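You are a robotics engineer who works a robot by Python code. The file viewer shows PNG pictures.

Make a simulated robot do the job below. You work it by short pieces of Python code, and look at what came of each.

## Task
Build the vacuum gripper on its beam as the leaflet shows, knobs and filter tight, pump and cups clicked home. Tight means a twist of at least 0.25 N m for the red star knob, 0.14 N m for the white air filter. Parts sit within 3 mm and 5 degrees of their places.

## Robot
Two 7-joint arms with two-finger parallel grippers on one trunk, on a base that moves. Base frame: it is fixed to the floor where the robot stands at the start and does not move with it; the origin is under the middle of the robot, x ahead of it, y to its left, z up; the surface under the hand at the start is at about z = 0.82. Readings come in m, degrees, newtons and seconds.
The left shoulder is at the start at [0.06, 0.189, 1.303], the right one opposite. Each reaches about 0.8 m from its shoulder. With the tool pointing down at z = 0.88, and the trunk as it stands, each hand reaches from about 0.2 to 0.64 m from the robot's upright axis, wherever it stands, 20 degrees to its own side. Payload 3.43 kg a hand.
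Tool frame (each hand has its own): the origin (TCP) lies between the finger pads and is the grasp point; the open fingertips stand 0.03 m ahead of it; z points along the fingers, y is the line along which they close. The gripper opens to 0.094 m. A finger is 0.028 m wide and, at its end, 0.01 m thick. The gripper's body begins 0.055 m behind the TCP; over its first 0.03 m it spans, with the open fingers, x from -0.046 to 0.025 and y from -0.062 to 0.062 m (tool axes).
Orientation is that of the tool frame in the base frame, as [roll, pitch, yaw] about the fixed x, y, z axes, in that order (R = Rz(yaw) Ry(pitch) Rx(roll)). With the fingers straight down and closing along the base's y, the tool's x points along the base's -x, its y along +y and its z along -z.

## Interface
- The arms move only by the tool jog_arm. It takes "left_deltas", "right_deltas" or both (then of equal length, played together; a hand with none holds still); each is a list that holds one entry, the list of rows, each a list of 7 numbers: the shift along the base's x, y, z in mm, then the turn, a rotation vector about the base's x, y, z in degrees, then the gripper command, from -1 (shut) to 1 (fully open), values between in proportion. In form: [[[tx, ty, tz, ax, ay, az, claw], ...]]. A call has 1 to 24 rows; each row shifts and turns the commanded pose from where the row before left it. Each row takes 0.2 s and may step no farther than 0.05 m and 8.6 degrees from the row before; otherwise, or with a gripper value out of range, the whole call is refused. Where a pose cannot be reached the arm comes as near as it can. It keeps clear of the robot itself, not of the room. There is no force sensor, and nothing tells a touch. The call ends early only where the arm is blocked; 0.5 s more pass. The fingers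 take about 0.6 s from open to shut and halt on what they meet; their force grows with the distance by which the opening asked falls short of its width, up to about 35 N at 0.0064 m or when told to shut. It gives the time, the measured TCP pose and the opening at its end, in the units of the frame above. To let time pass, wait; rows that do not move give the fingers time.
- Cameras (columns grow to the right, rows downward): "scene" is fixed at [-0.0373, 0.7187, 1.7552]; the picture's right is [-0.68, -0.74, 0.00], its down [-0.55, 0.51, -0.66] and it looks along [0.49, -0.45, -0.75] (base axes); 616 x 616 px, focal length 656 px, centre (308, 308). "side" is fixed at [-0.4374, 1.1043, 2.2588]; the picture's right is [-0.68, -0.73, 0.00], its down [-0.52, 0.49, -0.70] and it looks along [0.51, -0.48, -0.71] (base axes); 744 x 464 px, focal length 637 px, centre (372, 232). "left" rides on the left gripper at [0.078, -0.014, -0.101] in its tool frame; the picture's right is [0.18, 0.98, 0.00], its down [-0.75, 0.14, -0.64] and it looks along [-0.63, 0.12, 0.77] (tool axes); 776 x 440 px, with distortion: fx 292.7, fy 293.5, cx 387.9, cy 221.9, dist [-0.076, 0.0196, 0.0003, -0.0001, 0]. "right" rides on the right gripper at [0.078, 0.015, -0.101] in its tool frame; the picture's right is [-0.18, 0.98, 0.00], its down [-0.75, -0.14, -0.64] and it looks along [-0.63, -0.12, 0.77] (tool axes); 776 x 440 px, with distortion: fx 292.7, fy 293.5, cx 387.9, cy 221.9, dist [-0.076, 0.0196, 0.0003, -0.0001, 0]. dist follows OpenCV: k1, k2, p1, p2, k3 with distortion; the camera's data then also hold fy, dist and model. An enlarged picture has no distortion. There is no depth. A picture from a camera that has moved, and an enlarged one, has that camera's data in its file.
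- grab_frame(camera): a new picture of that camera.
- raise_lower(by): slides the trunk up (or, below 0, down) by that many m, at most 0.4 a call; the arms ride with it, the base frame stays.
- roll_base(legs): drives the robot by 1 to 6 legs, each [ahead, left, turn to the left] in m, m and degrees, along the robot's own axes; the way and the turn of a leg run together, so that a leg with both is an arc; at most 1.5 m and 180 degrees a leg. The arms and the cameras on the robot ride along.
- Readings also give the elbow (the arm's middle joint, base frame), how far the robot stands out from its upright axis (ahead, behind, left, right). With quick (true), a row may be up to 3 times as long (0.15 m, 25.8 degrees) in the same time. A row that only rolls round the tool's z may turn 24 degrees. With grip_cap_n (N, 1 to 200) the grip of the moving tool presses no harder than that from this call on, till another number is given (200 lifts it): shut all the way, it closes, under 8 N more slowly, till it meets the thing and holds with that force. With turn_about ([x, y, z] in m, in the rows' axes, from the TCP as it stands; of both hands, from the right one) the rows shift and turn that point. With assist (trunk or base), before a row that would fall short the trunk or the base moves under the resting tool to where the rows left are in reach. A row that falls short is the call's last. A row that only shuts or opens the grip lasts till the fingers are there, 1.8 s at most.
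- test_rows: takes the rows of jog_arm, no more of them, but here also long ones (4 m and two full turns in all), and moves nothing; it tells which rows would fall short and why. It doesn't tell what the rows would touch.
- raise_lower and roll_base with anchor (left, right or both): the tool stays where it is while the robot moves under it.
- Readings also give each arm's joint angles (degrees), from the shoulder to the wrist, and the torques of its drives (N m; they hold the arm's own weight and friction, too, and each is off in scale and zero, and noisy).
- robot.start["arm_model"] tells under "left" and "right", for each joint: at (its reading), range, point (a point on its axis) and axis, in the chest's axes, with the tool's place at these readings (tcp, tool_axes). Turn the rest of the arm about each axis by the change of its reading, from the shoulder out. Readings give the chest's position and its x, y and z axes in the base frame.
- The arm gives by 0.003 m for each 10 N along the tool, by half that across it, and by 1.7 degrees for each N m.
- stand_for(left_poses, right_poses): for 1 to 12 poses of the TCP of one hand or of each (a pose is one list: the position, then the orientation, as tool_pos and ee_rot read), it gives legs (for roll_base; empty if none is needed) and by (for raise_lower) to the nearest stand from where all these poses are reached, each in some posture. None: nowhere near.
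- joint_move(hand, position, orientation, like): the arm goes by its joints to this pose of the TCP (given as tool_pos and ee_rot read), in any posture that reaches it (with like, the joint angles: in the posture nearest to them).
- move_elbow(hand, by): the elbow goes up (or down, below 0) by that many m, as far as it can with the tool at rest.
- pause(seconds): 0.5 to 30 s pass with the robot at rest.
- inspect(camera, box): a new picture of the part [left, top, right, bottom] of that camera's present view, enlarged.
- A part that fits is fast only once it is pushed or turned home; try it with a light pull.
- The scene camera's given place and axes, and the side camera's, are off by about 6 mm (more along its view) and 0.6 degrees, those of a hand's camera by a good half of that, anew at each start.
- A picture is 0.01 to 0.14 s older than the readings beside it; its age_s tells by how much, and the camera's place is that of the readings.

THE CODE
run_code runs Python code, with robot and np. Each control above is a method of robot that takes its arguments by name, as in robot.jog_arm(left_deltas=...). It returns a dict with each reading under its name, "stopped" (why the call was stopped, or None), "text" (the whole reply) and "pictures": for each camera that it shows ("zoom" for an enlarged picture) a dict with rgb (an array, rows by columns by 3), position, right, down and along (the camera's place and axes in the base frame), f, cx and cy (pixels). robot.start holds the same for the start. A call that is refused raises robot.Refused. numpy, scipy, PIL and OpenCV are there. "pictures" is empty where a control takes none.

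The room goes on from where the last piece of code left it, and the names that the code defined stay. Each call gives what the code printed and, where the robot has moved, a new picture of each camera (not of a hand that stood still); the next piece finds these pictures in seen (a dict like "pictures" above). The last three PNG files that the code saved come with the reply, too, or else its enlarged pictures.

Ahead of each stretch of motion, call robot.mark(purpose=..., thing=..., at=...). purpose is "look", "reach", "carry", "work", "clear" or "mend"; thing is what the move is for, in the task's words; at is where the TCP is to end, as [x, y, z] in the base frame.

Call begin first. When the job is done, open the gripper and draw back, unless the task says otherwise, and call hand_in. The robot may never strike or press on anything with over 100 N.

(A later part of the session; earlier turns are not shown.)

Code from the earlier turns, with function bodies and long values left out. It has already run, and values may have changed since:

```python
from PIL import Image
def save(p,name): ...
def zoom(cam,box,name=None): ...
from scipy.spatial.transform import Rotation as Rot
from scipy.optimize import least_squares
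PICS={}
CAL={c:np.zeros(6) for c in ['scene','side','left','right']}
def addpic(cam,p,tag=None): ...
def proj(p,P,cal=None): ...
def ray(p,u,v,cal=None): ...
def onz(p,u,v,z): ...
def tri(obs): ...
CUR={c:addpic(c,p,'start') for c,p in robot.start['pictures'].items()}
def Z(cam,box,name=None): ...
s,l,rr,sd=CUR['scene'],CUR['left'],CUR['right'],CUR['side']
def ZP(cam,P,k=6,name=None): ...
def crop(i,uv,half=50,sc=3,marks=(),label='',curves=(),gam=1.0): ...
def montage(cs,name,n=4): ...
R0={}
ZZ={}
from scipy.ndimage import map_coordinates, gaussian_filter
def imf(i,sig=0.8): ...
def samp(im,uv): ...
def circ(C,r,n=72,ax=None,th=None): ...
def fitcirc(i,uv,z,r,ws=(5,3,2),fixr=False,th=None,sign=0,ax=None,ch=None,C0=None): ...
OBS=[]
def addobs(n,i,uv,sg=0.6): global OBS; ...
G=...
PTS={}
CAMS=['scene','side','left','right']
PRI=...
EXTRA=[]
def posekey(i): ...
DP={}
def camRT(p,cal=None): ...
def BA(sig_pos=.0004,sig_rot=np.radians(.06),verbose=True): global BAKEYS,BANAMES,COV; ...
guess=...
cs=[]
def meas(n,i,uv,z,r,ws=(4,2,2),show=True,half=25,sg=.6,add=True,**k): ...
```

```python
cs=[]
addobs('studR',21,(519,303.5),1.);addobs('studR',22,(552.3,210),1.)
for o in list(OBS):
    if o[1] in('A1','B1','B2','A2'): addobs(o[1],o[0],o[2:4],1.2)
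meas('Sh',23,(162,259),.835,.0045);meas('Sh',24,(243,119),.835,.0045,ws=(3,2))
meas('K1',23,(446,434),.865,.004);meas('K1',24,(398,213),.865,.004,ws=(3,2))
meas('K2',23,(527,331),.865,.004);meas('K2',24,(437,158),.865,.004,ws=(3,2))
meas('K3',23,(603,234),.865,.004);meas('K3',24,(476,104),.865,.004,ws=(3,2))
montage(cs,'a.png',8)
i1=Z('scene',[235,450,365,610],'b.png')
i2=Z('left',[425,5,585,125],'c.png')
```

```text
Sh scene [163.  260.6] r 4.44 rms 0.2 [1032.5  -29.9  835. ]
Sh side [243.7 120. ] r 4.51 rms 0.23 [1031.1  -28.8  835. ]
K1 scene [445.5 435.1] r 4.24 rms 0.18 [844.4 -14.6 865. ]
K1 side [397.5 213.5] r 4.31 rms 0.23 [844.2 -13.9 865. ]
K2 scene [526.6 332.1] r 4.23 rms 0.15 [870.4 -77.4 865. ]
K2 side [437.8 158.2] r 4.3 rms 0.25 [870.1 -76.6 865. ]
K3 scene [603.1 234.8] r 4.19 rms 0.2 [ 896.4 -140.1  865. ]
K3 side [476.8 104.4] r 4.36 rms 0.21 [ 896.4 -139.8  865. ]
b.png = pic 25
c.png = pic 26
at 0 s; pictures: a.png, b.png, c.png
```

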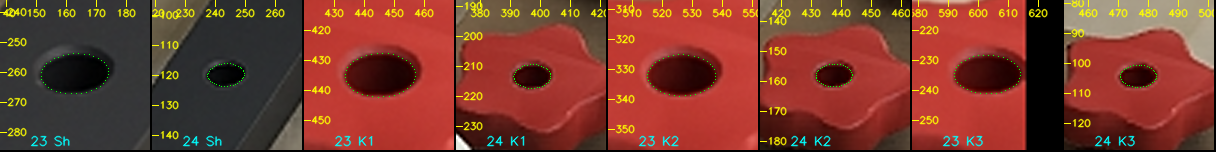

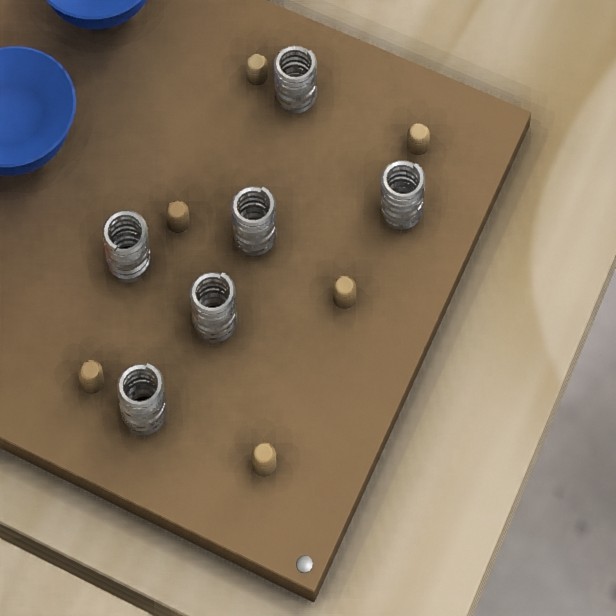

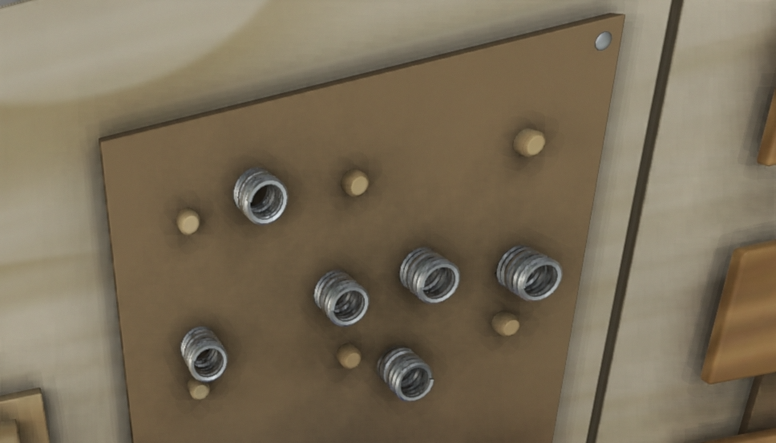

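```python
i3=Z('scene',[130,400,270,545],'a.png')
i4=Z('left',[425,110,585,215],'b.png')
i5=Z('side',[270,285,410,395],'c.png')
```

```text
a.png = pic 27
b.png = pic 28
c.png = pic 29
at 0 s; pictures: a.png, b.png, c.png
```

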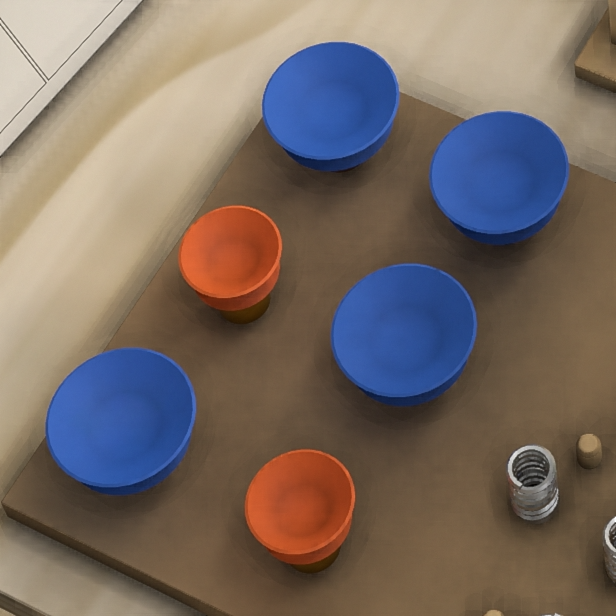

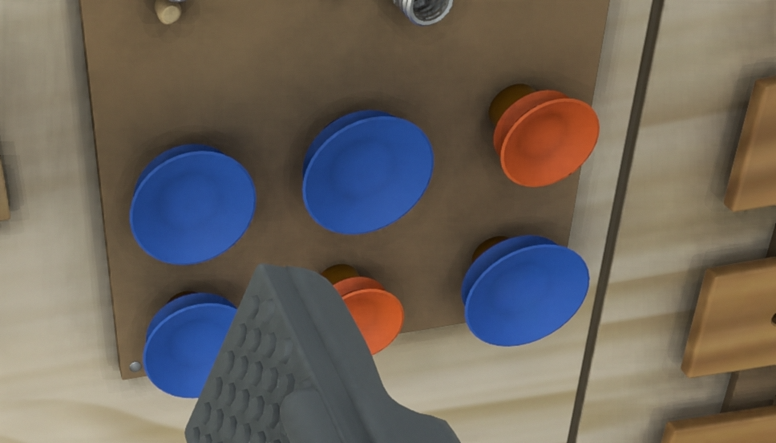

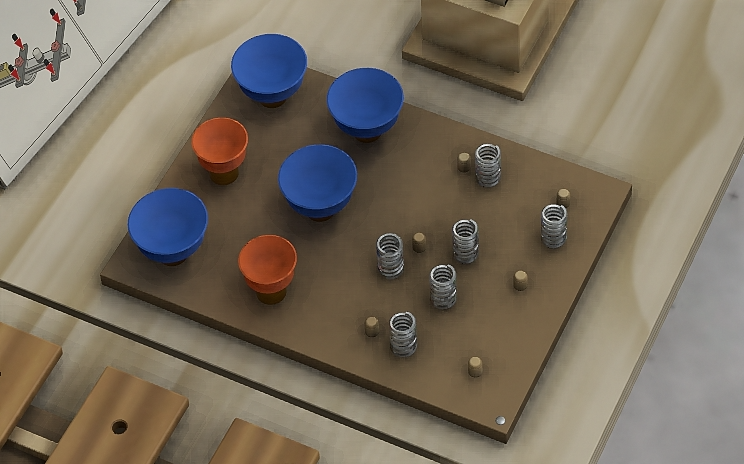

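```python
cs=[]
zc=.87
for n,r_,a,b,c in [('b1',.0225,(331,100),None,(269,64)),('b2',.0225,(499,172),(193,207),(365,97)),('b3',.0225,(404,331),(369,175),(318,177)),('b4',.0225,(121,417),(527,294),(168,221)),('o1',.016,(231,252),None,(220,140)),('o2',.016,(301,502),(548,141),(268,259))]:
    for i,uv in((27,a),(28,b),(29,c)):
        if uv: meas(n,i,uv,zc,r_,ws=(6,3,2),half=75 if i!=29 else 50,sg=1.)
montage(cs,'a.png',8); cs=[]
for n,a,b,c in [('s1',(296,63),(206,360),(487,153)),('s2',(403,180),(265,201),(554,215)),('s3',(253,206),(346,304),(465,230)),('s4',(126,230),(411,381),(390,244)),('s5',(213,293),(436,280),(443,275)),('s6',(140,385),(537,278),(403,323))]:
    for i,uv in((25,a),(26,b),(29,c)):
        meas(n,i,uv,.855,.0068,ws=(3,2),half=35 if i!=29 else 25,sg=1.5,sign=-1)
meas('tscr',25,(304,564),.83,.0025,ws=(2,2));meas('tscr',26,(603,40),.83,.0025,ws=(2,2));meas('tscr',29,(500,420),.83,.0025,ws=(2,2))
montage(cs,'b.png',7)
```

```text
b1 scene [330.7  99.9] r 25.05 rms 0.08 [478.4 467.6 870. ]
b1 side [269.1  63.6] r 24.95 rms 0.17 [477.6 467.6 870. ]
b2 scene [499.2 171.6] r 25.06 rms 0.18 [413.3 440.8 870. ]
b2 left [192.5 209.8] r 24.95 rms 0.05 [413.2 439.  870. ]
b2 side [365.4  98.2] r 24.83 rms 0.21 [412.6 440.6 870. ]
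b3 scene [403.9 329.3] r 25.1 rms 0.12 [387.2 503.8 870. ]
b3 left [367.6 177.3] r 24.96 rms 0.03 [387.1 501.8 870. ]
b3 side [317.9 176.5] r 24.99 rms 0.2 [386.5 503.4 870. ]
b4 scene [120.9 416.2] r 25.08 rms 0.1 [426.2 593.7 870. ]
b4 left [526.5 297.1] r 24.94 rms 0.21 [425.8 591.7 870. ]
b4 side [168.  220.9] r 25.05 rms 0.2 [425.2 593.2 870. ]
o1 scene [230.2 251.3] r 18.09 rms 0.02 [452.3 530.6 870. ]
o1 side [220.1 140.1] r 18.01 rms 0.2 [451.4 530.2 870. ]
o2 scene [300.  501.2] r 18.07 rms 0.12 [361.1 566.8 870. ]
o2 left [549.6 143.7] r 17.98 rms 0.08 [361.1 564.6 870. ]
o2 side [267.8 259.2] r 18.05 rms 0.19 [360.3 566.4 870. ]
s1 scene [295.4  62.7] r 7.43 rms 0.23 [333.5 406.4 855. ]
s1 left [208.2 364. ] r 7.94 rms 0.37 [333.6 408.5 855. ]
s1 side [488.1 153.1] r 7.54 rms 0.3 [333.8 405.5 855. ]
s2 scene [403.3 178.5] r 7.45 rms 0.36 [269.8 408.6 855. ]
s2 left [267.5 202.1] r 7.57 rms 0.13 [269.4 410.7 855. ]
s2 side [554.4 213.7] r 7.48 rms 0.25 [270.5 407.4 855. ]
s3 scene [253.5 204.8] r 7.44 rms 0.31 [300.2 457.3 855. ]
s3 left [345.3 305.2] r 7.46 rms 0.3 [299.7 457.7 855. ]
s3 side [465.5 229.3] r 7.53 rms 0.3 [300.5 456.1 855. ]
s4 scene [125.6 231. ] r 7.97 rms 0.24 [324.7 499.4 855. ]
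s4 left [414.1 381.8] r 8.03 rms 0.36 [323.9 501.6 855. ]
s4 side [389.8 243.8] r 7.9 rms 0.2 [325.2 497.8 855. ]
s5 scene [212.6 291.6] r 7.45 rms 0.28 [284.9 490.7 855. ]
s5 left [435.  281.9] r 7.39 rms 0.28 [284.1 490.9 855. ]
s5 side [443.5 274.9] r 7.79 rms 0.24 [284.9 489.  855. ]
s6 scene [140.2 384.7] r 7.4 rms 0.29 [276.2 532.2 855. ]
s6 left [536.9 277.9] r 7.52 rms 0.32 [274.7 532.2 855. ]
s6 side [403.  322.9] r 7.76 rms 0.29 [276.3 530.4 855. ]
tscr scene [305.2 564.2] r 2.62 rms 0.25 [196.6 524.7 830. ]
tscr left [602.9  40.9] r 2.54 rms 0.18 [196.3 525.2 830. ]
tscr side [501.1 420.5] r 2.42 rms 0.14 [196.8 523.2 830. ]
at 0 s; pictures: a.png, b.png
```

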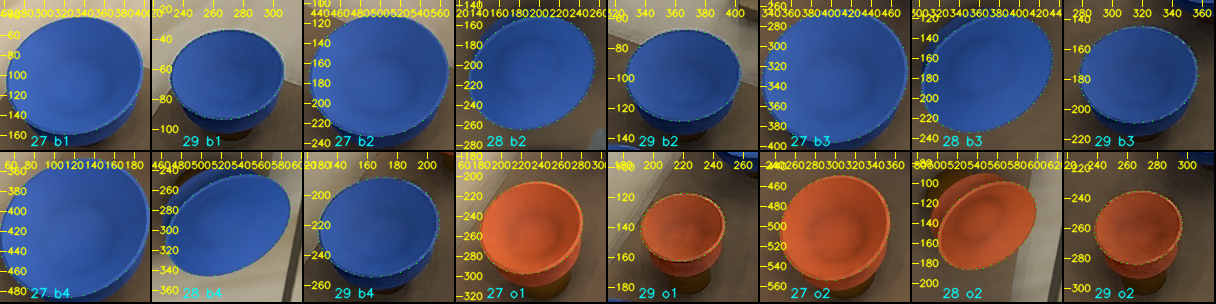

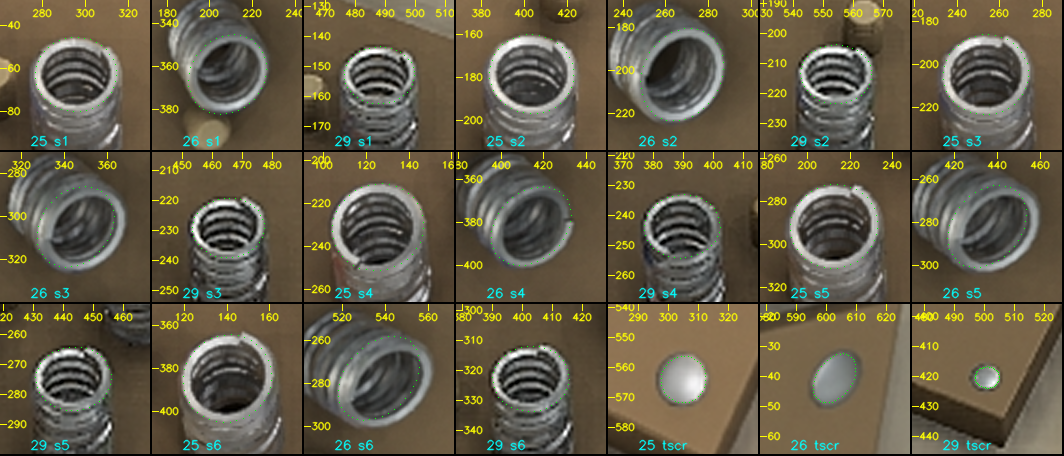

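```python
for o in list(OBS):
    if o[1][0]=='s' and o[1][1].isdigit(): addobs(o[1],o[0],o[2:4],2.5)
    if o[1] in('b1','b2','b3','b4','o1','o2'): addobs(o[1],o[0],o[2:4],.5)
def samez(*ns,sg=.0001):
    def f(P):
        z=np.array([P[n][2] for n in ns]); return (z-z.mean())/sg
    return f
EXTRA[:]=[samez('b1','b2','b3','b4'),samez('o1','o2'),samez('K1','K2','K3'),samez('Ah','Bh','Sh'),samez('hole1','hole2'),samez('studL','studR'),samez('s1','s2','s3','s4','s5','s6',sg=.0004)]
BA()
ip=ZP('scene',[.805,.085,.86],6,'a.png')
ir=ZP('right',[.535,.05,.9],3,'b.png')
il=ZP('left',[.5,.13,.9],4,'c.png')
```

```text
scene rot deg [ 0.22 -0.16 -0.31] mm [-3.07  0.48  8.  ] sd [0.12 0.13 0.18] [2.52 2.22 2.57]
side rot deg [-0.25 -0.12  0.32] mm [-0.68 -1.83 -0.78] sd [0.12 0.13 0.18] [3.62 3.4  4.64]
left rot deg [-0.01  0.15 -0.05] mm [ 2.93  0.32 -0.46] sd [0.17 0.13 0.15] [2.11 1.8  1.78]
right rot deg [-0.05 -0.1  -0.13] mm [-2.9  -0.21 -0.49] sd [0.19 0.23 0.16] [2.5  1.87 1.94]
A1 [ 599.5 -176.1  880.4] [3.9 3.9 3.6] si0.3 le0.2 ri0.1
Ah [ 694.  -114.8  832.5] [4.2 3.6 3.7] le0.3 ri0.2
Bh [ 623.9 -257.2  832.5] [3.9 4.3 3.7] le0.1 si0.1
K1 [850.4 -17.8 857.7] [8.  6.7 7.9] sc0.0 si0.1
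K2 [876.6 -80.9 857.7] [8.3 7.2 7.9] sc0.1 si0.2
K3 [ 903.  -144.   857.7] [8.5 7.7 7.9] sc0.1 si0.3
Sh [1033.   -28.5  832.5] [5.2 4.1 3.7] sc0.0 si0.0
b1 [479.1 467.1 867.2] [2.6 2.4 2.6] sc0.1 si0.2
b2 [414.2 440.1 867.2] [2.4 2.3 2.6] sc0.1 le0.1 si0.1
b3 [387.9 503.  867.2] [2.4 2.3 2.6] sc0.1 le0.0 si0.1
b4 [426.6 593.1 867.2] [2.6 2.4 2.6] sc0.1 le0.1 si0.1
dome [430.1 232.7 829.8] [2.4 2.3 2.7] sc0.1 si0.4 le0.3 ri0.2
hole1 [463.  231.1 894.3] [2.4 2.3 2.6] sc0.1 si0.2 le0.2 ri0.0
hole2 [475.3 201.5 894.3] [2.4 2.4 2.6] sc0.1 si0.1 le0.2 ri0.1
o1 [452.8 530.  867.3] [2.6 2.4 2.6] sc0.1 si0.1
o2 [361.7 566.  867.2] [2.5 2.4 2.6] sc0.0 le0.0 si0.1
s1 [332.7 407.4 857. ] [2.4 2.4 2.7] sc0.8 le1.2 si0.4
s2 [269.1 409.5 857.1] [2.3 2.3 2.7] sc1.1 le1.5 si0.6
s3 [299.3 457.4 857. ] [2.4 2.4 2.7] sc0.8 le1.3 si0.4
s4 [323.3 499.8 857.1] [2.5 2.4 2.7] sc0.7 le1.2 si0.9
s5 [283.9 490.4 857. ] [2.4 2.4 2.7] sc1.1 le1.4 si0.3
s6 [274.9 531.7 857. ] [2.5 2.4 2.7] sc1.6 le2.4 si0.3
studL [434.7 299.6 922.1] [2.3 2.3 2.5] sc0.2 si0.0 le0.4 ri0.5
studR [574.  -33.2 922.1] [2.9 2.8 2.5] le1.0 ri0.5
tscr [196.3 524.2 831. ] [2.4 2.3 2.7] sc0.0 le0.2 si0.3
a.png = pic 30
b.png = pic 31
c.png = pic 32
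at 0 s; pictures: a.png, b.png, c.png
```

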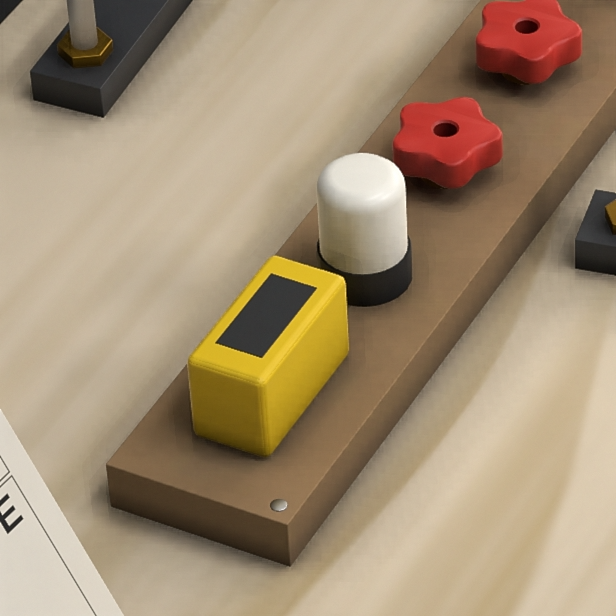

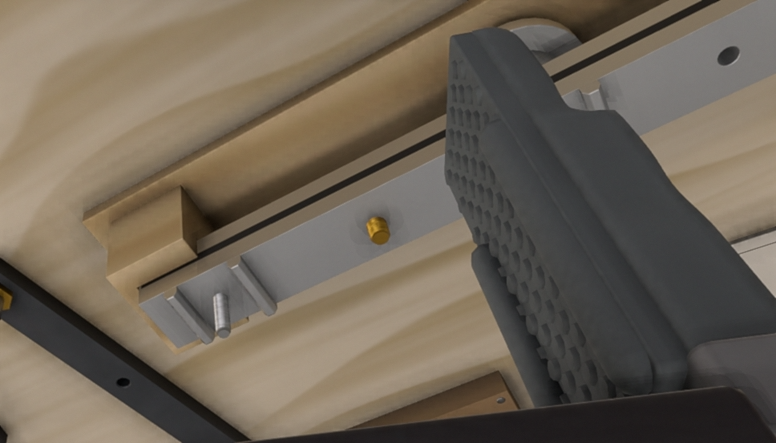

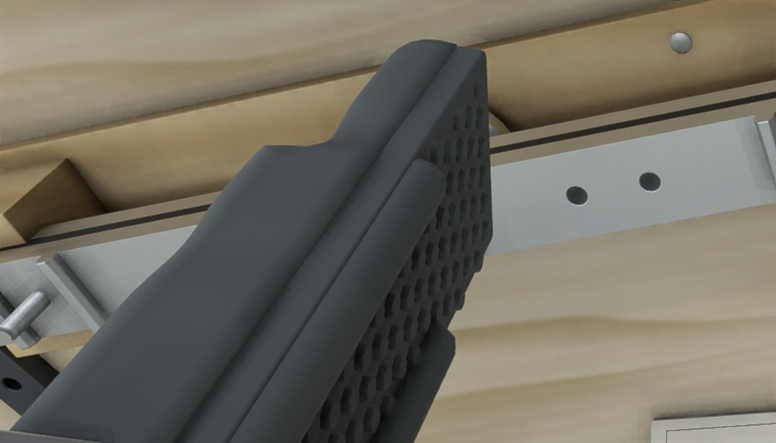

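```python
TH=np.radians(22.7)
def setframe():
    global NA,NB
    NA=np.array([np.cos(TH),np.sin(TH),0]);NB=np.array([-np.sin(TH),np.cos(TH),0])
setframe()
def ab(P): P=np.asarray(P); return np.array([P@NA,P@NB,P[2]])
def W(a,b,z): return a*NA+b*NB+np.array([0,0,z])
ia=Z('side',[340,150,744,464],'a.png')
ib=Z('right',[0,0,520,330],'b.png')
ic=Z('scene',[330,200,616,616],'c.png')
for uv in [(0,478),(300,612),(253,122),(440,165)]: print('junction',ab(onz(s,*uv,.82)))
for uv in [(340,616),(485,240)]: print('edge',ab(onz(s,*uv,.82)))
for uv in [(188,192),(245,122)]: print('back',ab(onz(s,*uv,.82)))
for uv in [(93,473),(250,305),(9,420)]: print('leaflet bottom',ab(onz(s,*uv,.82)))
print('leaflet top',ab(tri([(s,167,163),(sd,290,154)])[0]))
print('leg foot',ab(onz(sd,463,314,0)),ab(onz(s,435,407,0)))
for uv in [(446,400),(470,365),(495,358),(540,372)]: print('base top',onz(sd,*uv,.28),onz(sd,*uv,.2))
```

```text
a.png = pic 33
b.png = pic 34
c.png = pic 35
junction [0.8786 0.4409 0.82  ]
junction [0.3755 0.4223 0.82  ]
junction [ 0.9916 -0.594   0.82  ]
junction [ 0.506  -0.6205  0.82  ]
edge [0.3249 0.4042 0.82  ]
edge [ 0.3419 -0.4085  0.82  ]
back [ 0.9902 -0.2817  0.82  ]
back [ 1.01   -0.5854  0.82  ]
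leaflet bottom [0.754  0.3734 0.82  ]
leaflet bottom [ 0.7004 -0.0386  0.82  ]
leaflet bottom [0.9385 0.3541 0.82  ]
leaflet top [ 0.8434 -0.0501  1.0946]
leg foot [ 0.364  -0.5323  0.    ] [ 0.366  -0.5333  0.    ]
base top [0.2169 0.1525 0.28  ] [0.2433 0.114  0.2   ]
base top [ 0.2518 -0.0151  0.28  ] [ 0.2796 -0.0603  0.2   ]
base top [ 0.2086 -0.1037  0.28  ] [ 0.2347 -0.1525  0.2   ]
base top [ 0.0607 -0.1742  0.28  ] [ 0.0808 -0.2259  0.2   ]
at 0 s; pictures: a.png, b.png, c.png
```

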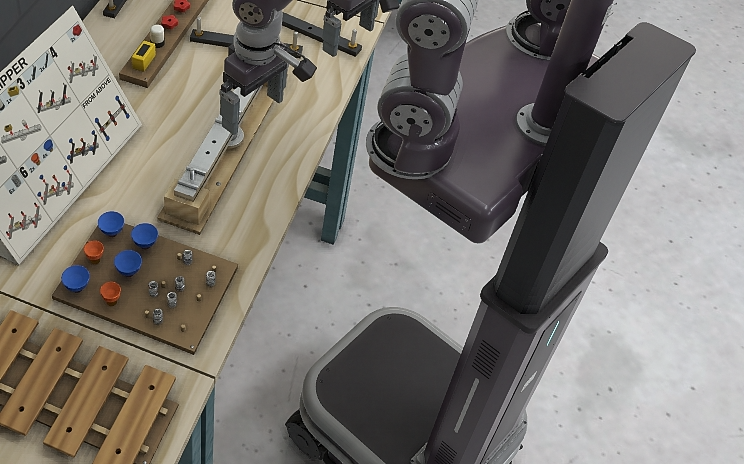

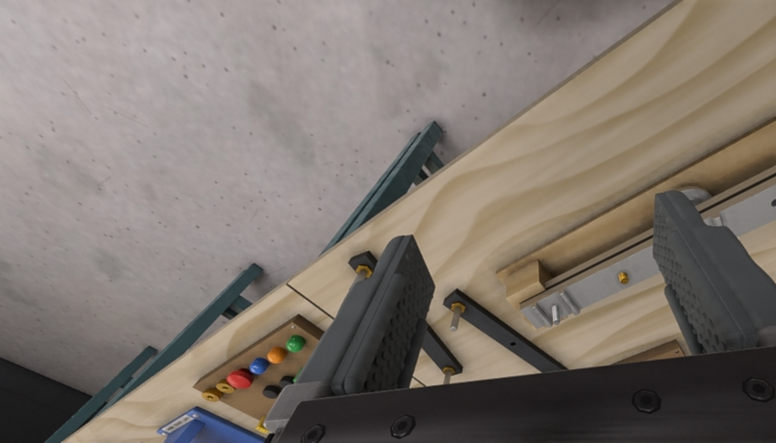

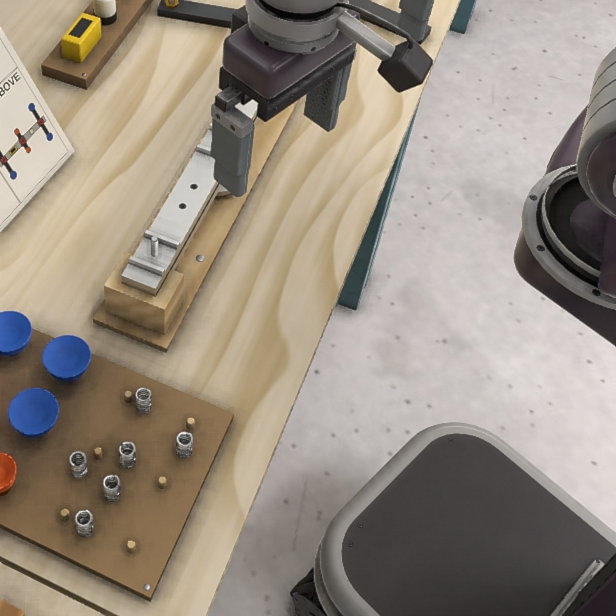

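```python
def onplane(p,u,v,n,d):
    t,dd=ray(p,u,v); n=np.array(n,float); return t+dd*(d-t@n)/(dd@n)
for uv in [(481,295),(530,325),(430,450),(565,95),(497,290)]:
    print(uv,[onplane(33,*uv,[0,1,0],y).round(3) for y in (.06,.09,.12)])
print('chest',[onplane(33,*uv,[0,1,0],.255).round(3) for uv in [(385,178),(380,165)]], tri([(35,560,305),(33,387,177)]))
AM=robot.start['arm_model']
def fk(hand,q):
    m=AM[hand]; R=np.eye(3); t=np.zeros(3); pts=[]
    for k in range(7):
        p=np.array(m['point'][k]); a=np.array(m['axis'][k]); a=a/np.linalg.norm(a)
        pts.append(R@p+t)
        Rk=Rot.from_rotvec(a*np.radians(q[k]-m['at'][k])).as_matrix()
        t=t+R@(p-Rk@p); R=R@Rk
    return R@np.array(m['tcp'])+t, R@np.array(m['tool_axes']).T, np.array(pts)
def Rtool(psi): # tool down, psi = heading (deg) in which tool -x points (camera on the opposite side)
    return Rot.from_euler('xyz',[180,0,180+psi],degrees=True).as_matrix()
def ik(hand,P,psi,stand,q0=None):
    a,b,h,zc=stand
    O=W(a,b,zc); Rb=Rot.from_euler('z',h,degrees=True).as_matrix()
    Pc=Rb.T@(P-O); Rc=Rb.T@Rtool(psi); m=AM[hand]; lo,hi=np.array(m['range']).T
    sg=1 if hand=='left' else -1
    d=Pc-np.array(m['point'][1]); j1=np.degrees(np.arctan2(d[1],d[0]))
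    q0=np.clip([sg*j1,35,10,95,0,40,sg*((psi-h-j1+180)%360-180)],lo+2,hi-2)
    def res(q):
        p,R,_=fk(hand,q); return np.r_[(p-Pc)*1e3,Rot.from_matrix(R@Rc.T).as_rotvec()*300,(q[2]-10)*.002]
    o=least_squares(res,q0,bounds=(lo+1,hi-1)); return o.x.round(0),round(float(np.linalg.norm(res(o.x)[:6])),1),round(float(np.hypot(*d[:2])),3)
print(Rtool(0))
for zc in (1.30,1.25,1.2):
  for z in (.855,.95,1.05):
    print(zc,z,[ (r_,ik('right',W(0,0,z)+[.06+r_,-.19,0],0,(0,0,0,zc))[1]) for r_ in (.12,.16,.2,.5,.53,.55,.57)])
```

```text
(481, 295) [array([-0.079,  0.06 ,  0.81 ]), array([-0.089,  0.09 ,  0.851]), array([-0.099,  0.12 ,  0.893])]
(530, 325) [array([-0.178,  0.06 ,  0.823]), array([-0.185,  0.09 ,  0.865]), array([-0.192,  0.12 ,  0.906])]
(430, 450) [array([-0.093,  0.06 ,  0.205]), array([-0.103,  0.09 ,  0.264]), array([-0.113,  0.12 ,  0.323])]
(565, 95) [array([-0.091,  0.06 ,  1.325]), array([-0.101,  0.09 ,  1.352]), array([-0.111,  0.12 ,  1.379])]
(497, 290) [array([-0.102,  0.06 ,  0.851]), array([-0.112,  0.09 ,  0.891]), array([-0.121,  0.12 ,  0.932])]
chest [array([0.052, 0.255, 1.18 ]), array([0.065, 0.255, 1.199])] (array([0.0618, 0.2357, 1.1548]), [3.35, 3.35])
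[[-1.  0.  0.]
 [ 0.  1.  0.]
 [ 0.  0. -1.]]
1.3 0.855 [(0.12, 0.0), (0.16, 0.0), (0.2, 0.0), (0.5, 0.0), (0.53, 0.0), (0.55, 7.4), (0.57, 22.5)]
1.3 0.95 [(0.12, 0.0), (0.16, 0.0), (0.2, 0.0), (0.5, 0.0), (0.53, 0.0), (0.55, 0.0), (0.57, 7.6)]
1.3 1.05 [(0.12, 0.0), (0.16, 0.0), (0.2, 0.0), (0.5, 0.0), (0.53, 0.0), (0.55, 1.4), (0.57, 13.4)]
1.25 0.855 [(0.12, 0.0), (0.16, 0.0), (0.2, 0.0), (0.5, 0.0), (0.53, 0.0), (0.55, 0.0), (0.57, 11.7)]
1.25 0.95 [(0.12, 0.0), (0.16, 0.0), (0.2, 0.0), (0.5, 0.0), (0.53, 0.0), (0.55, 0.0), (0.57, 8.2)]
1.25 1.05 [(0.12, 0.0), (0.16, 0.0), (0.2, 0.0), (0.5, 0.0), (0.53, 0.5), (0.55, 11.4), (0.57, 22.6)]
1.2 0.855 [(0.12, 0.0), (0.16, 0.0), (0.2, 0.0), (0.5, 0.0), (0.53, 0.0), (0.55, 0.0), (0.57, 7.4)]
1.2 0.95 [(0.12, 0.0), (0.16, 0.0), (0.2, 0.0), (0.5, 0.0), (0.53, 0.0), (0.55, 1.4), (0.57, 13.4)]
1.2 1.05 [(0.12, 22.0), (0.16, 0.0), (0.2, 0.0), (0.5, 0.0), (0.53, 14.6), (0.55, 24.7), (0.57, 35.1)]
at 0 s; pictures: none, as the robot has not moved
```

```python
def enh(i,name,gam=.5,lo=None,hi=None):
    im=np.asarray(PICS[i]['rgb']).astype(np.float32)
    if lo is not None: im=np.clip((gaussian_filter(im,(1,1,0))-lo)/(hi-lo),0,1)*255
    else: im=255*(im/255)**gam
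    Image.fromarray(im.astype(np.uint8)).save(name)
ia=Z('scene',[0,0,300,300]);enh(ia,'a.png',lo=30,hi=110)
ib=Z('side',[0,0,460,464]);enh(ib,'b.png',lo=30,hi=120)
ic=Z('left',[0,200,776,440]);enh(ic,'c.png',lo=20,hi=110)
print(ia,ib,ic)
```

```text
36 37 38
at 0 s; pictures: a.png, b.png, c.png
```

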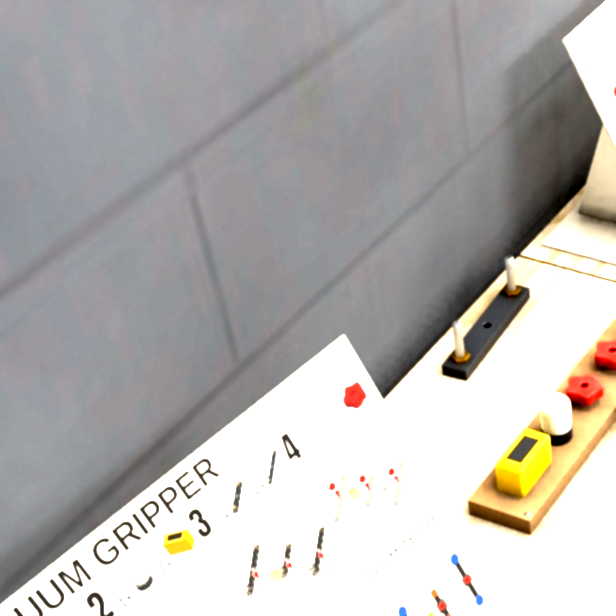

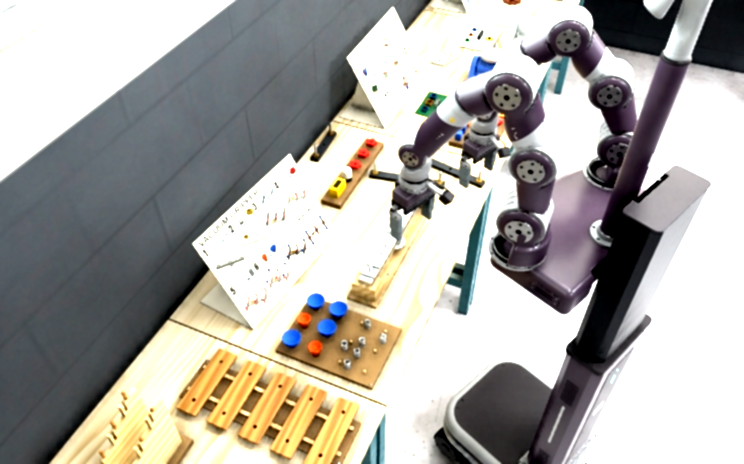

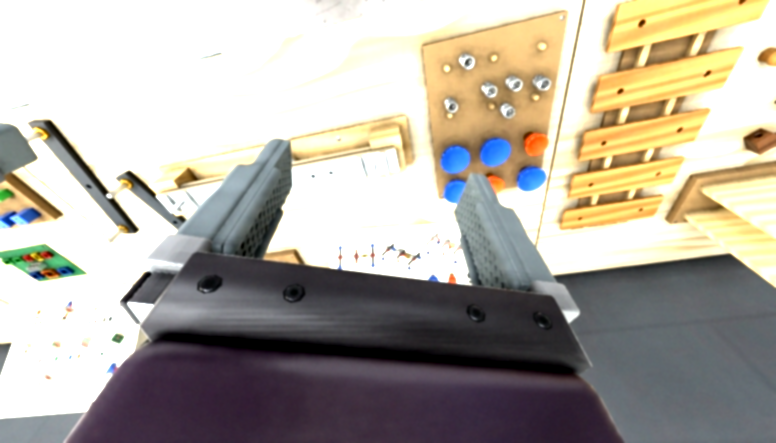

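```python
THT=np.radians(24.0); nt=np.array([np.cos(THT),np.sin(THT),0]); lt=np.array([-np.sin(THT),np.cos(THT),0])
def az(i,u,v,dist):
    P=onplane(i,u,v,nt,dist); return np.array([P@lt,P[2]]).round(3)
print('edge front',[round(onz(s,*uv,.82)@nt,4) for uv in [(340,616),(485,240)]],'back',[round(onz(23,*uv,.82)@nt,4) for uv in [(0,330),(252,59)]], round(onz(38,730,254,.82)@nt,4))
print('short',PTS['Sh']@nt)
for dist in (1.0,1.05,1.1,1.15,1.2):
    print(dist,'scene',[az(36,*uv,dist) for uv in [(185,160),(238,363),(467,152)]],'left',[az(38,*uv,dist) for uv in [(600,327),(776,313)]])
ia=Z('side',[150,30,380,200]);enh(ia,'a.png',lo=40,hi=90)
ic=Z('left',[560,240,776,440]);enh(ic,'b.png',lo=30,hi=90)
print(ia,ic)
```

```text
edge front [np.float64(0.3339), np.float64(0.3326)] back [np.float64(0.9782), np.float64(0.9739)] 1.0136
short 0.9321305932621493
1.0 scene [array([-0.112,  1.19 ]), array([-0.111,  0.99 ]), array([-0.551,  0.978])] left [array([0.512, 0.976]), array([0.845, 0.987])]
1.05 scene [array([-0.165,  1.152]), array([-0.164,  0.938]), array([-0.634,  0.926])] left [array([0.537, 0.953]), array([0.894, 0.964])]
1.1 scene [array([-0.218,  1.114]), array([-0.217,  0.886]), array([-0.717,  0.874])] left [array([0.561, 0.929]), array([0.944, 0.942])]
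1.15 scene [array([-0.271,  1.077]), array([-0.27 ,  0.835]), array([-0.799,  0.822])] left [array([0.586, 0.906]), array([0.993, 0.919])]
1.2 scene [array([-0.324,  1.039]), array([-0.323,  0.783]), array([-0.882,  0.769])] left [array([0.611, 0.883]), array([1.042, 0.896])]
39 40
at 0 s; pictures: a.png, b.png
```

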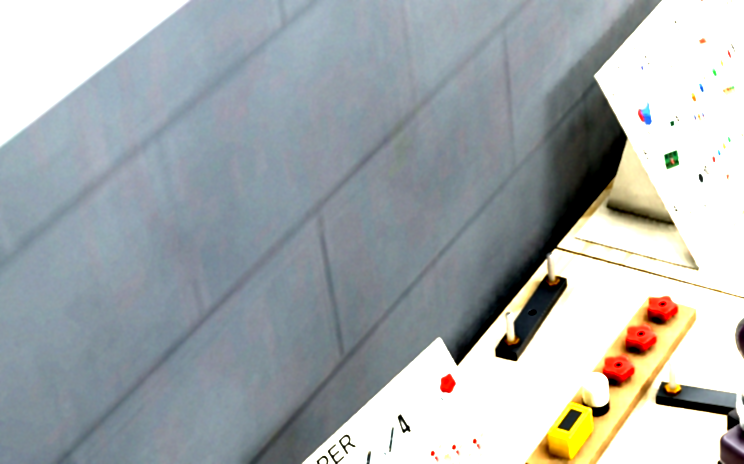

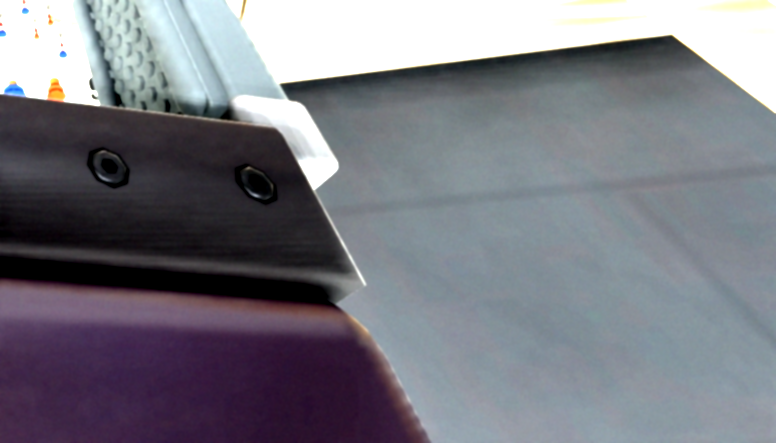

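```python
lo_=[(36,238,363),(36,467,152),(36,5,572),(40,340,212),(40,770,170),(39,342,355),(39,514,165),(39,250,460)]
up_=[(36,185,160),(36,3,297),(36,390,5),(39,319,212),(39,504,33),(39,65,458)]
def resw(x):
    n=np.array([np.cos(x[0]),np.sin(x[0]),0]); r=[onplane(i,u,v,n,x[1])[2]-x[2] for i,u,v in lo_]+[onplane(i,u,v,n,x[1])[2]-x[3] for i,u,v in up_]
    return np.array(r)*1e3
o=least_squares(resw,[TH,1.02,.97,1.17]); print(np.degrees(o.x[0]),o.x[1:],resw(o.x).round(1))
nw=np.array([np.cos(o.x[0]),np.sin(o.x[0]),0]); print('short bar to wall',o.x[1]-PTS['Sh']@nw)
print([ab(onz(23,*uv,.82)) for uv in [(0,330),(252,59)]],ab(onz(40,672,37,.82)),ab(onz(40,290,83,.82)))
print('S ends',[ab(onz(23,*uv,.8803)) for uv in [(75,254),(229,64)]], ab(PTS['Sh']))
print('S corners',[ab(onz(23,*uv,.8325)) for uv in [(31,375),(103,392),(288,151)]])
print(tri([(36,185,160),(39,319,212)]),tri([(36,238,363),(39,342,355)]))
```

```text
22.562884517477727 [1.0159 0.9756 1.1769] [ 0.5  0.5  4.9 -3.2 -3.9  1.6  2.1 -2.5  3.4  2.   6.1 -3.8 -8.5  0.7]
short bar to wall 0.0728219554944417
[array([ 0.9869, -0.3729,  0.82  ]), array([ 0.9874, -0.5816,  0.82  ])] [0.993  0.9321 0.82  ] [0.9899 0.514  0.82  ]
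S ends [array([ 0.9376, -0.3573,  0.8803]), array([ 0.9459, -0.4932,  0.8803])] [ 0.942  -0.4249  0.8325]
S corners [array([ 0.9518, -0.3394,  0.8325]), array([ 0.9218, -0.3419,  0.8325]), array([ 0.9326, -0.5121,  0.8325])]
(array([0.9527, 0.3078, 1.1932]), [1.33, 1.33]) (array([0.98  , 0.2961, 0.9736]), [0.28, 0.28])
at 0 s; pictures: none, as the robot has not moved
```

```python
def Rof(e): return Rot.from_euler('xyz',e,degrees=True).as_matrix()
ST={h:(np.array(robot.start[h+'_tool_pos']),Rof(robot.start[h+'_ee_rot']),robot.start[h+'_width']) for h in('left','right')}
print(robot.start['left_tool_pos'],robot.start['left_ee_rot'],robot.start['right_tool_pos'],robot.start['right_ee_rot'])
def T2W(h,p,st=None):
    P,R,w=(st or ST)[h]; return P+np.asarray(p)@R.T
cs=[];FZ={}
for h in('left','right'):
    for sgn in(-1,1):
        i=ZP(h,T2W(h,[0,sgn*.047,.018]),4.5); FZ[h,sgn]=i
        mk=proj(i,T2W(h,np.array([[x,sgn*.047,z] for x in(-.014,0,.014) for z in(0,.03)])))
        c=crop(i,(388,221),half=220,sc=1.15,marks=mk,label=h+str(sgn),gam=.6); cs.append(c)
montage(cs,'a.png',2)
cs=[]
for h,cam in(('left','scene'),('right','scene'),('right','side'),('left','side')):
    i=ZP(cam,T2W(h,[0,0,.01]),6); FZ[h,cam]=i
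    mk=proj(i,T2W(h,np.array([[x,sgn*.047,z] for x in(-.014,0,.014) for z in(0,.03) for sgn in(-1,1)])))
    cs.append(crop(i,proj(i,T2W(h,[0,0,.01])),half=300,sc=.85,marks=mk,label=h+cam,gam=.6))
montage(cs,'b.png',2)
```

```text
[0.2934, 0.2926, 1.1978] [179.9, -0.1, 180.0] [0.349, -0.0226, 1.1345] [-180.0, -0.1, 179.9]
at 0 s; pictures: a.png, b.png
```

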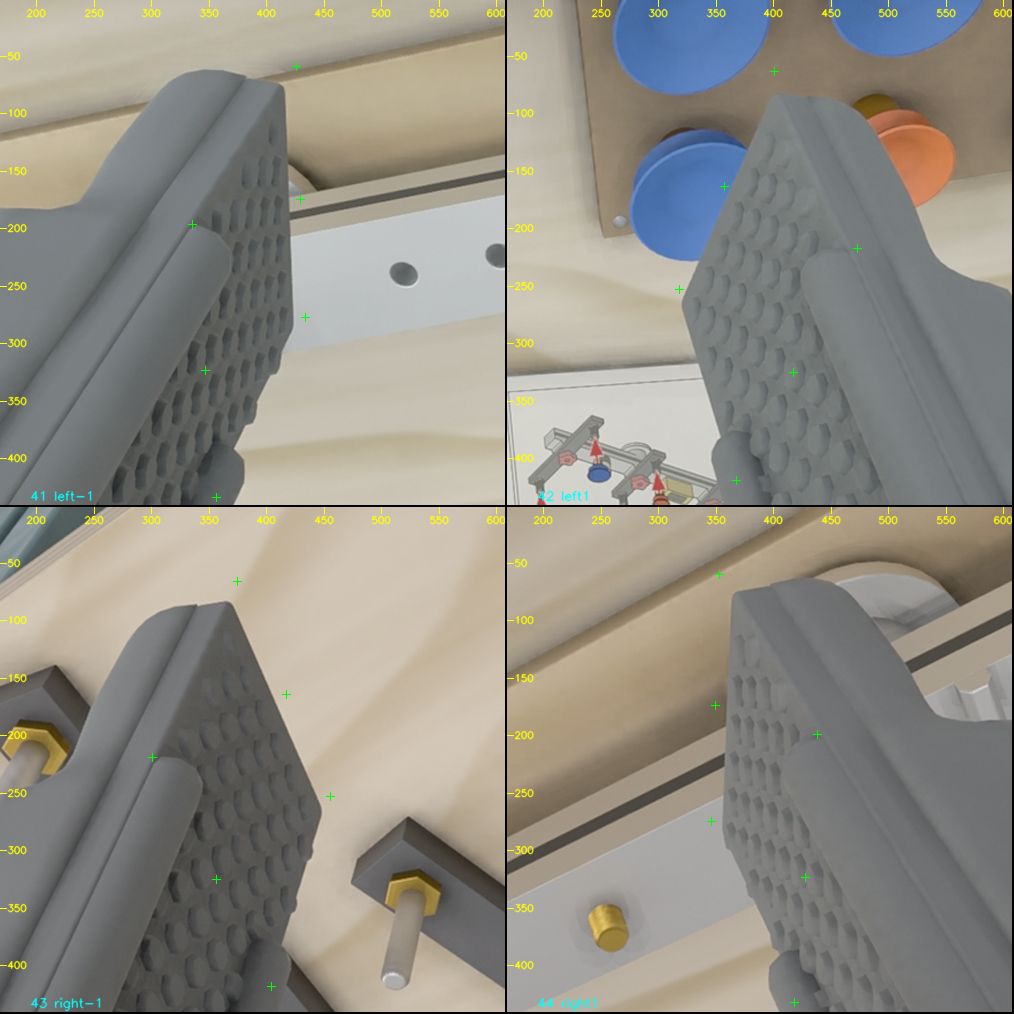

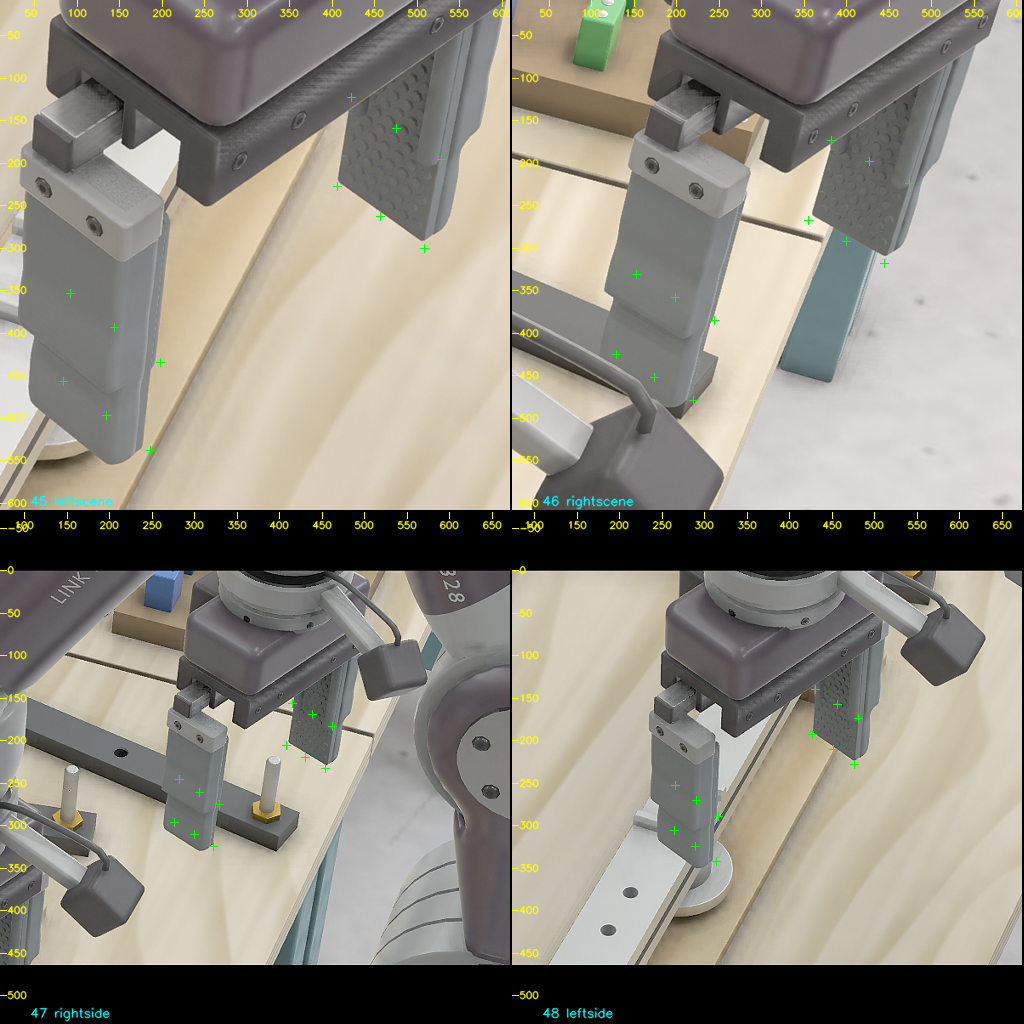

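```python
def vert(i,uvb,uvt,zb):
    B=onz(i,*uvb,zb); t,d=ray(i,*uvt); s_=((B-t)[:2]@d[:2])/(d[:2]@d[:2]); return B,(t+s_*d)[2]
print('S thick',vert(23,(103,421),(103,392),.82)[1])
print('tray',vert(30,(290,565),(289,524),.82),vert(30,(111,506),(107,465),.82))
zt=.837
print('pump',vert(30,(269,457),(266,383),zt),vert(30,(349,352),(346,279),zt),vert(30,(196,435),(189,358),zt))
for z in(.87,):
    c=[ab(onz(30,*uv,z)) for uv in [(215,342),(262,357),(317,289),(271,274)]]; print(np.array(c),np.mean(c,0))
    c=[ab(onz(30,*uv,z)) for uv in [(188,358),(266,383),(347,279),(274,255)]]; print(np.array(c),np.mean(c,0))
cs=[]
f=meas('x',30,(366,275),zt,.015,ws=(8,4,2),th=np.radians(np.linspace(100,220,30)),add=False,half=90); print(ab(f['C']))
print('filter top',vert(30,f['uv'],(361,178),zt))
i=ZP('right',W(.5167,-.162,.9),6)
cs.append(crop(i,proj(i,W(.5167,-.162,.9)),half=50,sc=4,marks=proj(i,[W(.5167,-.162,z) for z in(.8943,.9043,.9143)])))
i=ZP('scene',W(.5167,.1086,.9),6)
mk=[W(.5167+a,.1086+b,z) for a in(-.02,.02) for b in(-.0155,.0155) for z in(.8943,.9003)]
cs.append(crop(i,proj(i,W(.5167,.1086,.9)),half=150,sc=2,marks=proj(i,mk)))
montage(cs,'a.png',3)
print(ab(PTS['studL']),ab(PTS['studR']),ab(PTS['hole1']),ab(PTS['hole2']))
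```

```text
S thick 0.8334878978429292
tray (array([0.7443, 0.1453, 0.82  ]), np.float64(0.8390485760665234)) (array([0.8082, 0.1724, 0.82  ]), np.float64(0.839049933645443))
pump (array([0.7759, 0.1274, 0.837 ]), np.float64(0.8704609935624346)) (array([0.7991, 0.0722, 0.837 ]), np.float64(0.8700965063908754)) (array([0.8014, 0.139 , 0.837 ]), np.float64(0.8718623794964094))
[[ 0.7899 -0.1939  0.87  ]
 [ 0.7718 -0.1939  0.87  ]
 [ 0.7714 -0.2331  0.87  ]
 [ 0.7895 -0.2335  0.87  ]] [ 0.7807 -0.2136  0.87  ]
[[ 0.7943 -0.1828  0.87  ]
 [ 0.7644 -0.1828  0.87  ]
 [ 0.7645 -0.2422  0.87  ]
 [ 0.7933 -0.2429  0.87  ]] [ 0.7791 -0.2127  0.87  ]
x scene [365.1 275.9] r 16.91 rms 0.13 [826.9  41.4 837. ]
[ 0.7788 -0.2809  0.837 ]
filter top (array([0.8269, 0.0414, 0.837 ]), np.float64(0.8811985092723335))
[0.5166 0.1086 0.9221] [ 0.5167 -0.2521  0.9221] [0.5163 0.0346 0.8943] [0.5163 0.0025 0.8943]
at 0 s; pictures: a.png
```

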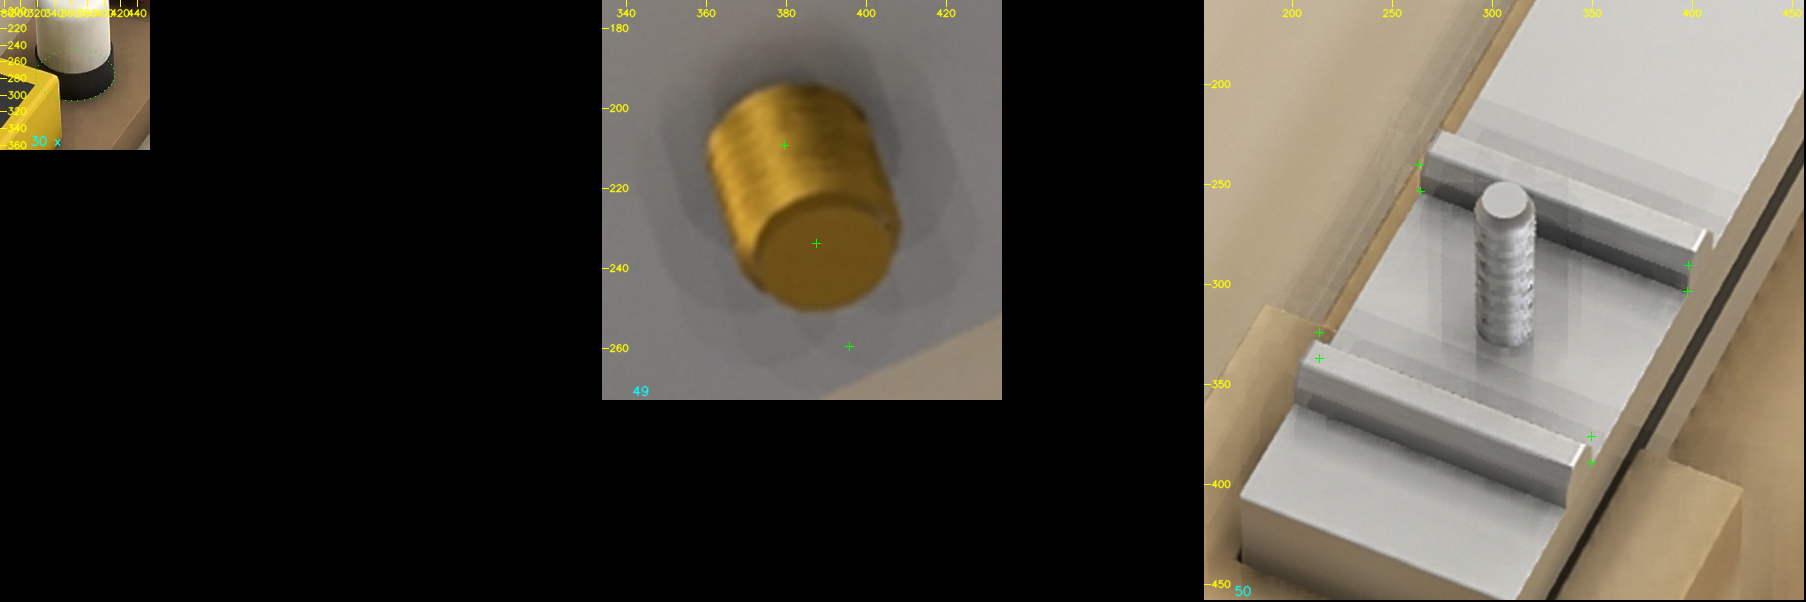

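```python
LOG=[]
STATE={k:v for k,v in robot.start.items() if k not in('pictures','arm_model')}
def upd(r):
    global STATE
    STATE=dict(STATE); STATE.update({k:v for k,v in r.items() if k!='pictures'})
    LOG.append(STATE)
    for c,p in r.get('pictures',{}).items():
        if c in CAMS: CUR[c]=addpic(c,p,len(LOG)-1)
    if r.get('stopped'): print('STOPPED:',r['stopped'])
    return r
def fresh(*cams):
    for c in cams or CAMS:
        r=robot.grab_frame(camera=c); CUR[c]=addpic(c,r['pictures'][c],len(LOG)-1)
def leg_to(a,b,hrel):
    x,y,h=STATE['robot x, y, heading']; G=W(a,b,0); th=np.radians(np.degrees(TH)+hrel-h)
    d=Rot.from_euler('z',-h,degrees=True).apply([G[0]-x,G[1]-y,0])[:2]
    V=np.eye(2) if abs(th)<1e-4 else np.array([[np.sin(th),-(1-np.cos(th))],[1-np.cos(th),np.sin(th)]])/th
    v=np.linalg.solve(V,d); return [float(v[0]),float(v[1]),float(np.degrees(th))]
stand2=(.16,-.154,25)
S=(stand2[0],stand2[1],22.7+25,1.303)
for n,P,ps in [('pump',(.778,-.211,.88),90),('pumpP',(.517,.018,.94),90),('K3',(.778,-.481,.87),0),('K3hi',(.778,-.481,1.0),0),('B',(.51,-.485,.85),-10),('studR',(.555,-.252,.93),0),('studL',(.555,.109,.93),0),('studLhi',(.555,.109,1.05),0)]:
    print(n,ik('right',W(*P),22.7+ps,S))
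leg=leg_to(*stand2); print(leg)
robot.mark(purpose='reach',thing='pump',at=list(W(.482,-.028,1.134)))
r=upd(robot.roll_base(legs=[leg])); print(r['text'])
```

```text
pump (array([ 14.,  81.,  10.,  56.,  -0.,  33., -79.]), 0.0, 0.493)
pumpP (array([-30.,  60.,  10.,  98.,  -0.,  12., -35.]), 0.0, 0.39)
K3 (array([ 45.,  88.,  10.,  41.,  -0.,  42., -20.]), 0.0, 0.517)
K3hi (array([ 45.,  65.,  10.,  62.,  -0.,  43., -20.]), 0.0, 0.517)
B (array([ 65.,  75.,  10., 109.,   0., -14., -31.]), 0.0, 0.284)
studR (array([ 14.,  60.,  10., 124.,   0., -14.,  10.]), 0.0, 0.266)
studL (array([-32.,  71.,  10.,  67.,  -0.,  32.,  57.]), 0.0, 0.486)
studLhi (array([-32.,  53.,  10.,  76.,  -0.,  40.,  57.]), 0.0, 0.486)
[0.15439190616151763, -0.16414671414470636, 47.6]
time: 2.7
left_tool_pos: [0.1717, 0.3263, 1.1963]
left_ee_rot: [-179.9, -0.2, -131.8]
left_width: 0.0941
left_joint angles: [23.9, 1.5, 11.9, 132.5, 0.0, 34.1, -23.9]
left_joint torques: [-0.42, -5.7, -6.65, -3.93, -0.05, 0.0, -0.01]
left_elbow: [0.1183, 0.1548, 1.6069]
right_tool_pos: [0.4435, 0.1584, 1.1346]
right_ee_rot: [-180.0, -0.1, -131.7]
right_width: 0.094
right_joint angles: [-29.9, 22.4, 10.5, 119.4, 0.0, 27.8, 29.9]
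right_joint torques: [1.41, -9.45, -7.47, -2.72, -0.03, -0.01, 0.3]
right_elbow: [0.4127, 0.0048, 1.5652]
trunk travel left (down, up): [-0.875, 0.115]
robot x, y, heading: [0.2004, -0.0836, 48.3]
stands out: [0.403, 0.238, 0.355, 0.277]
chest position: [0.195, -0.0859, 1.3032]
chest axes: [[0.665, 0.7468, -0.0005], [-0.7468, 0.665, -0.0013], [-0.0007, 0.0013, 1.0]]
at 3 s; pictures: scene, right, left, side
```

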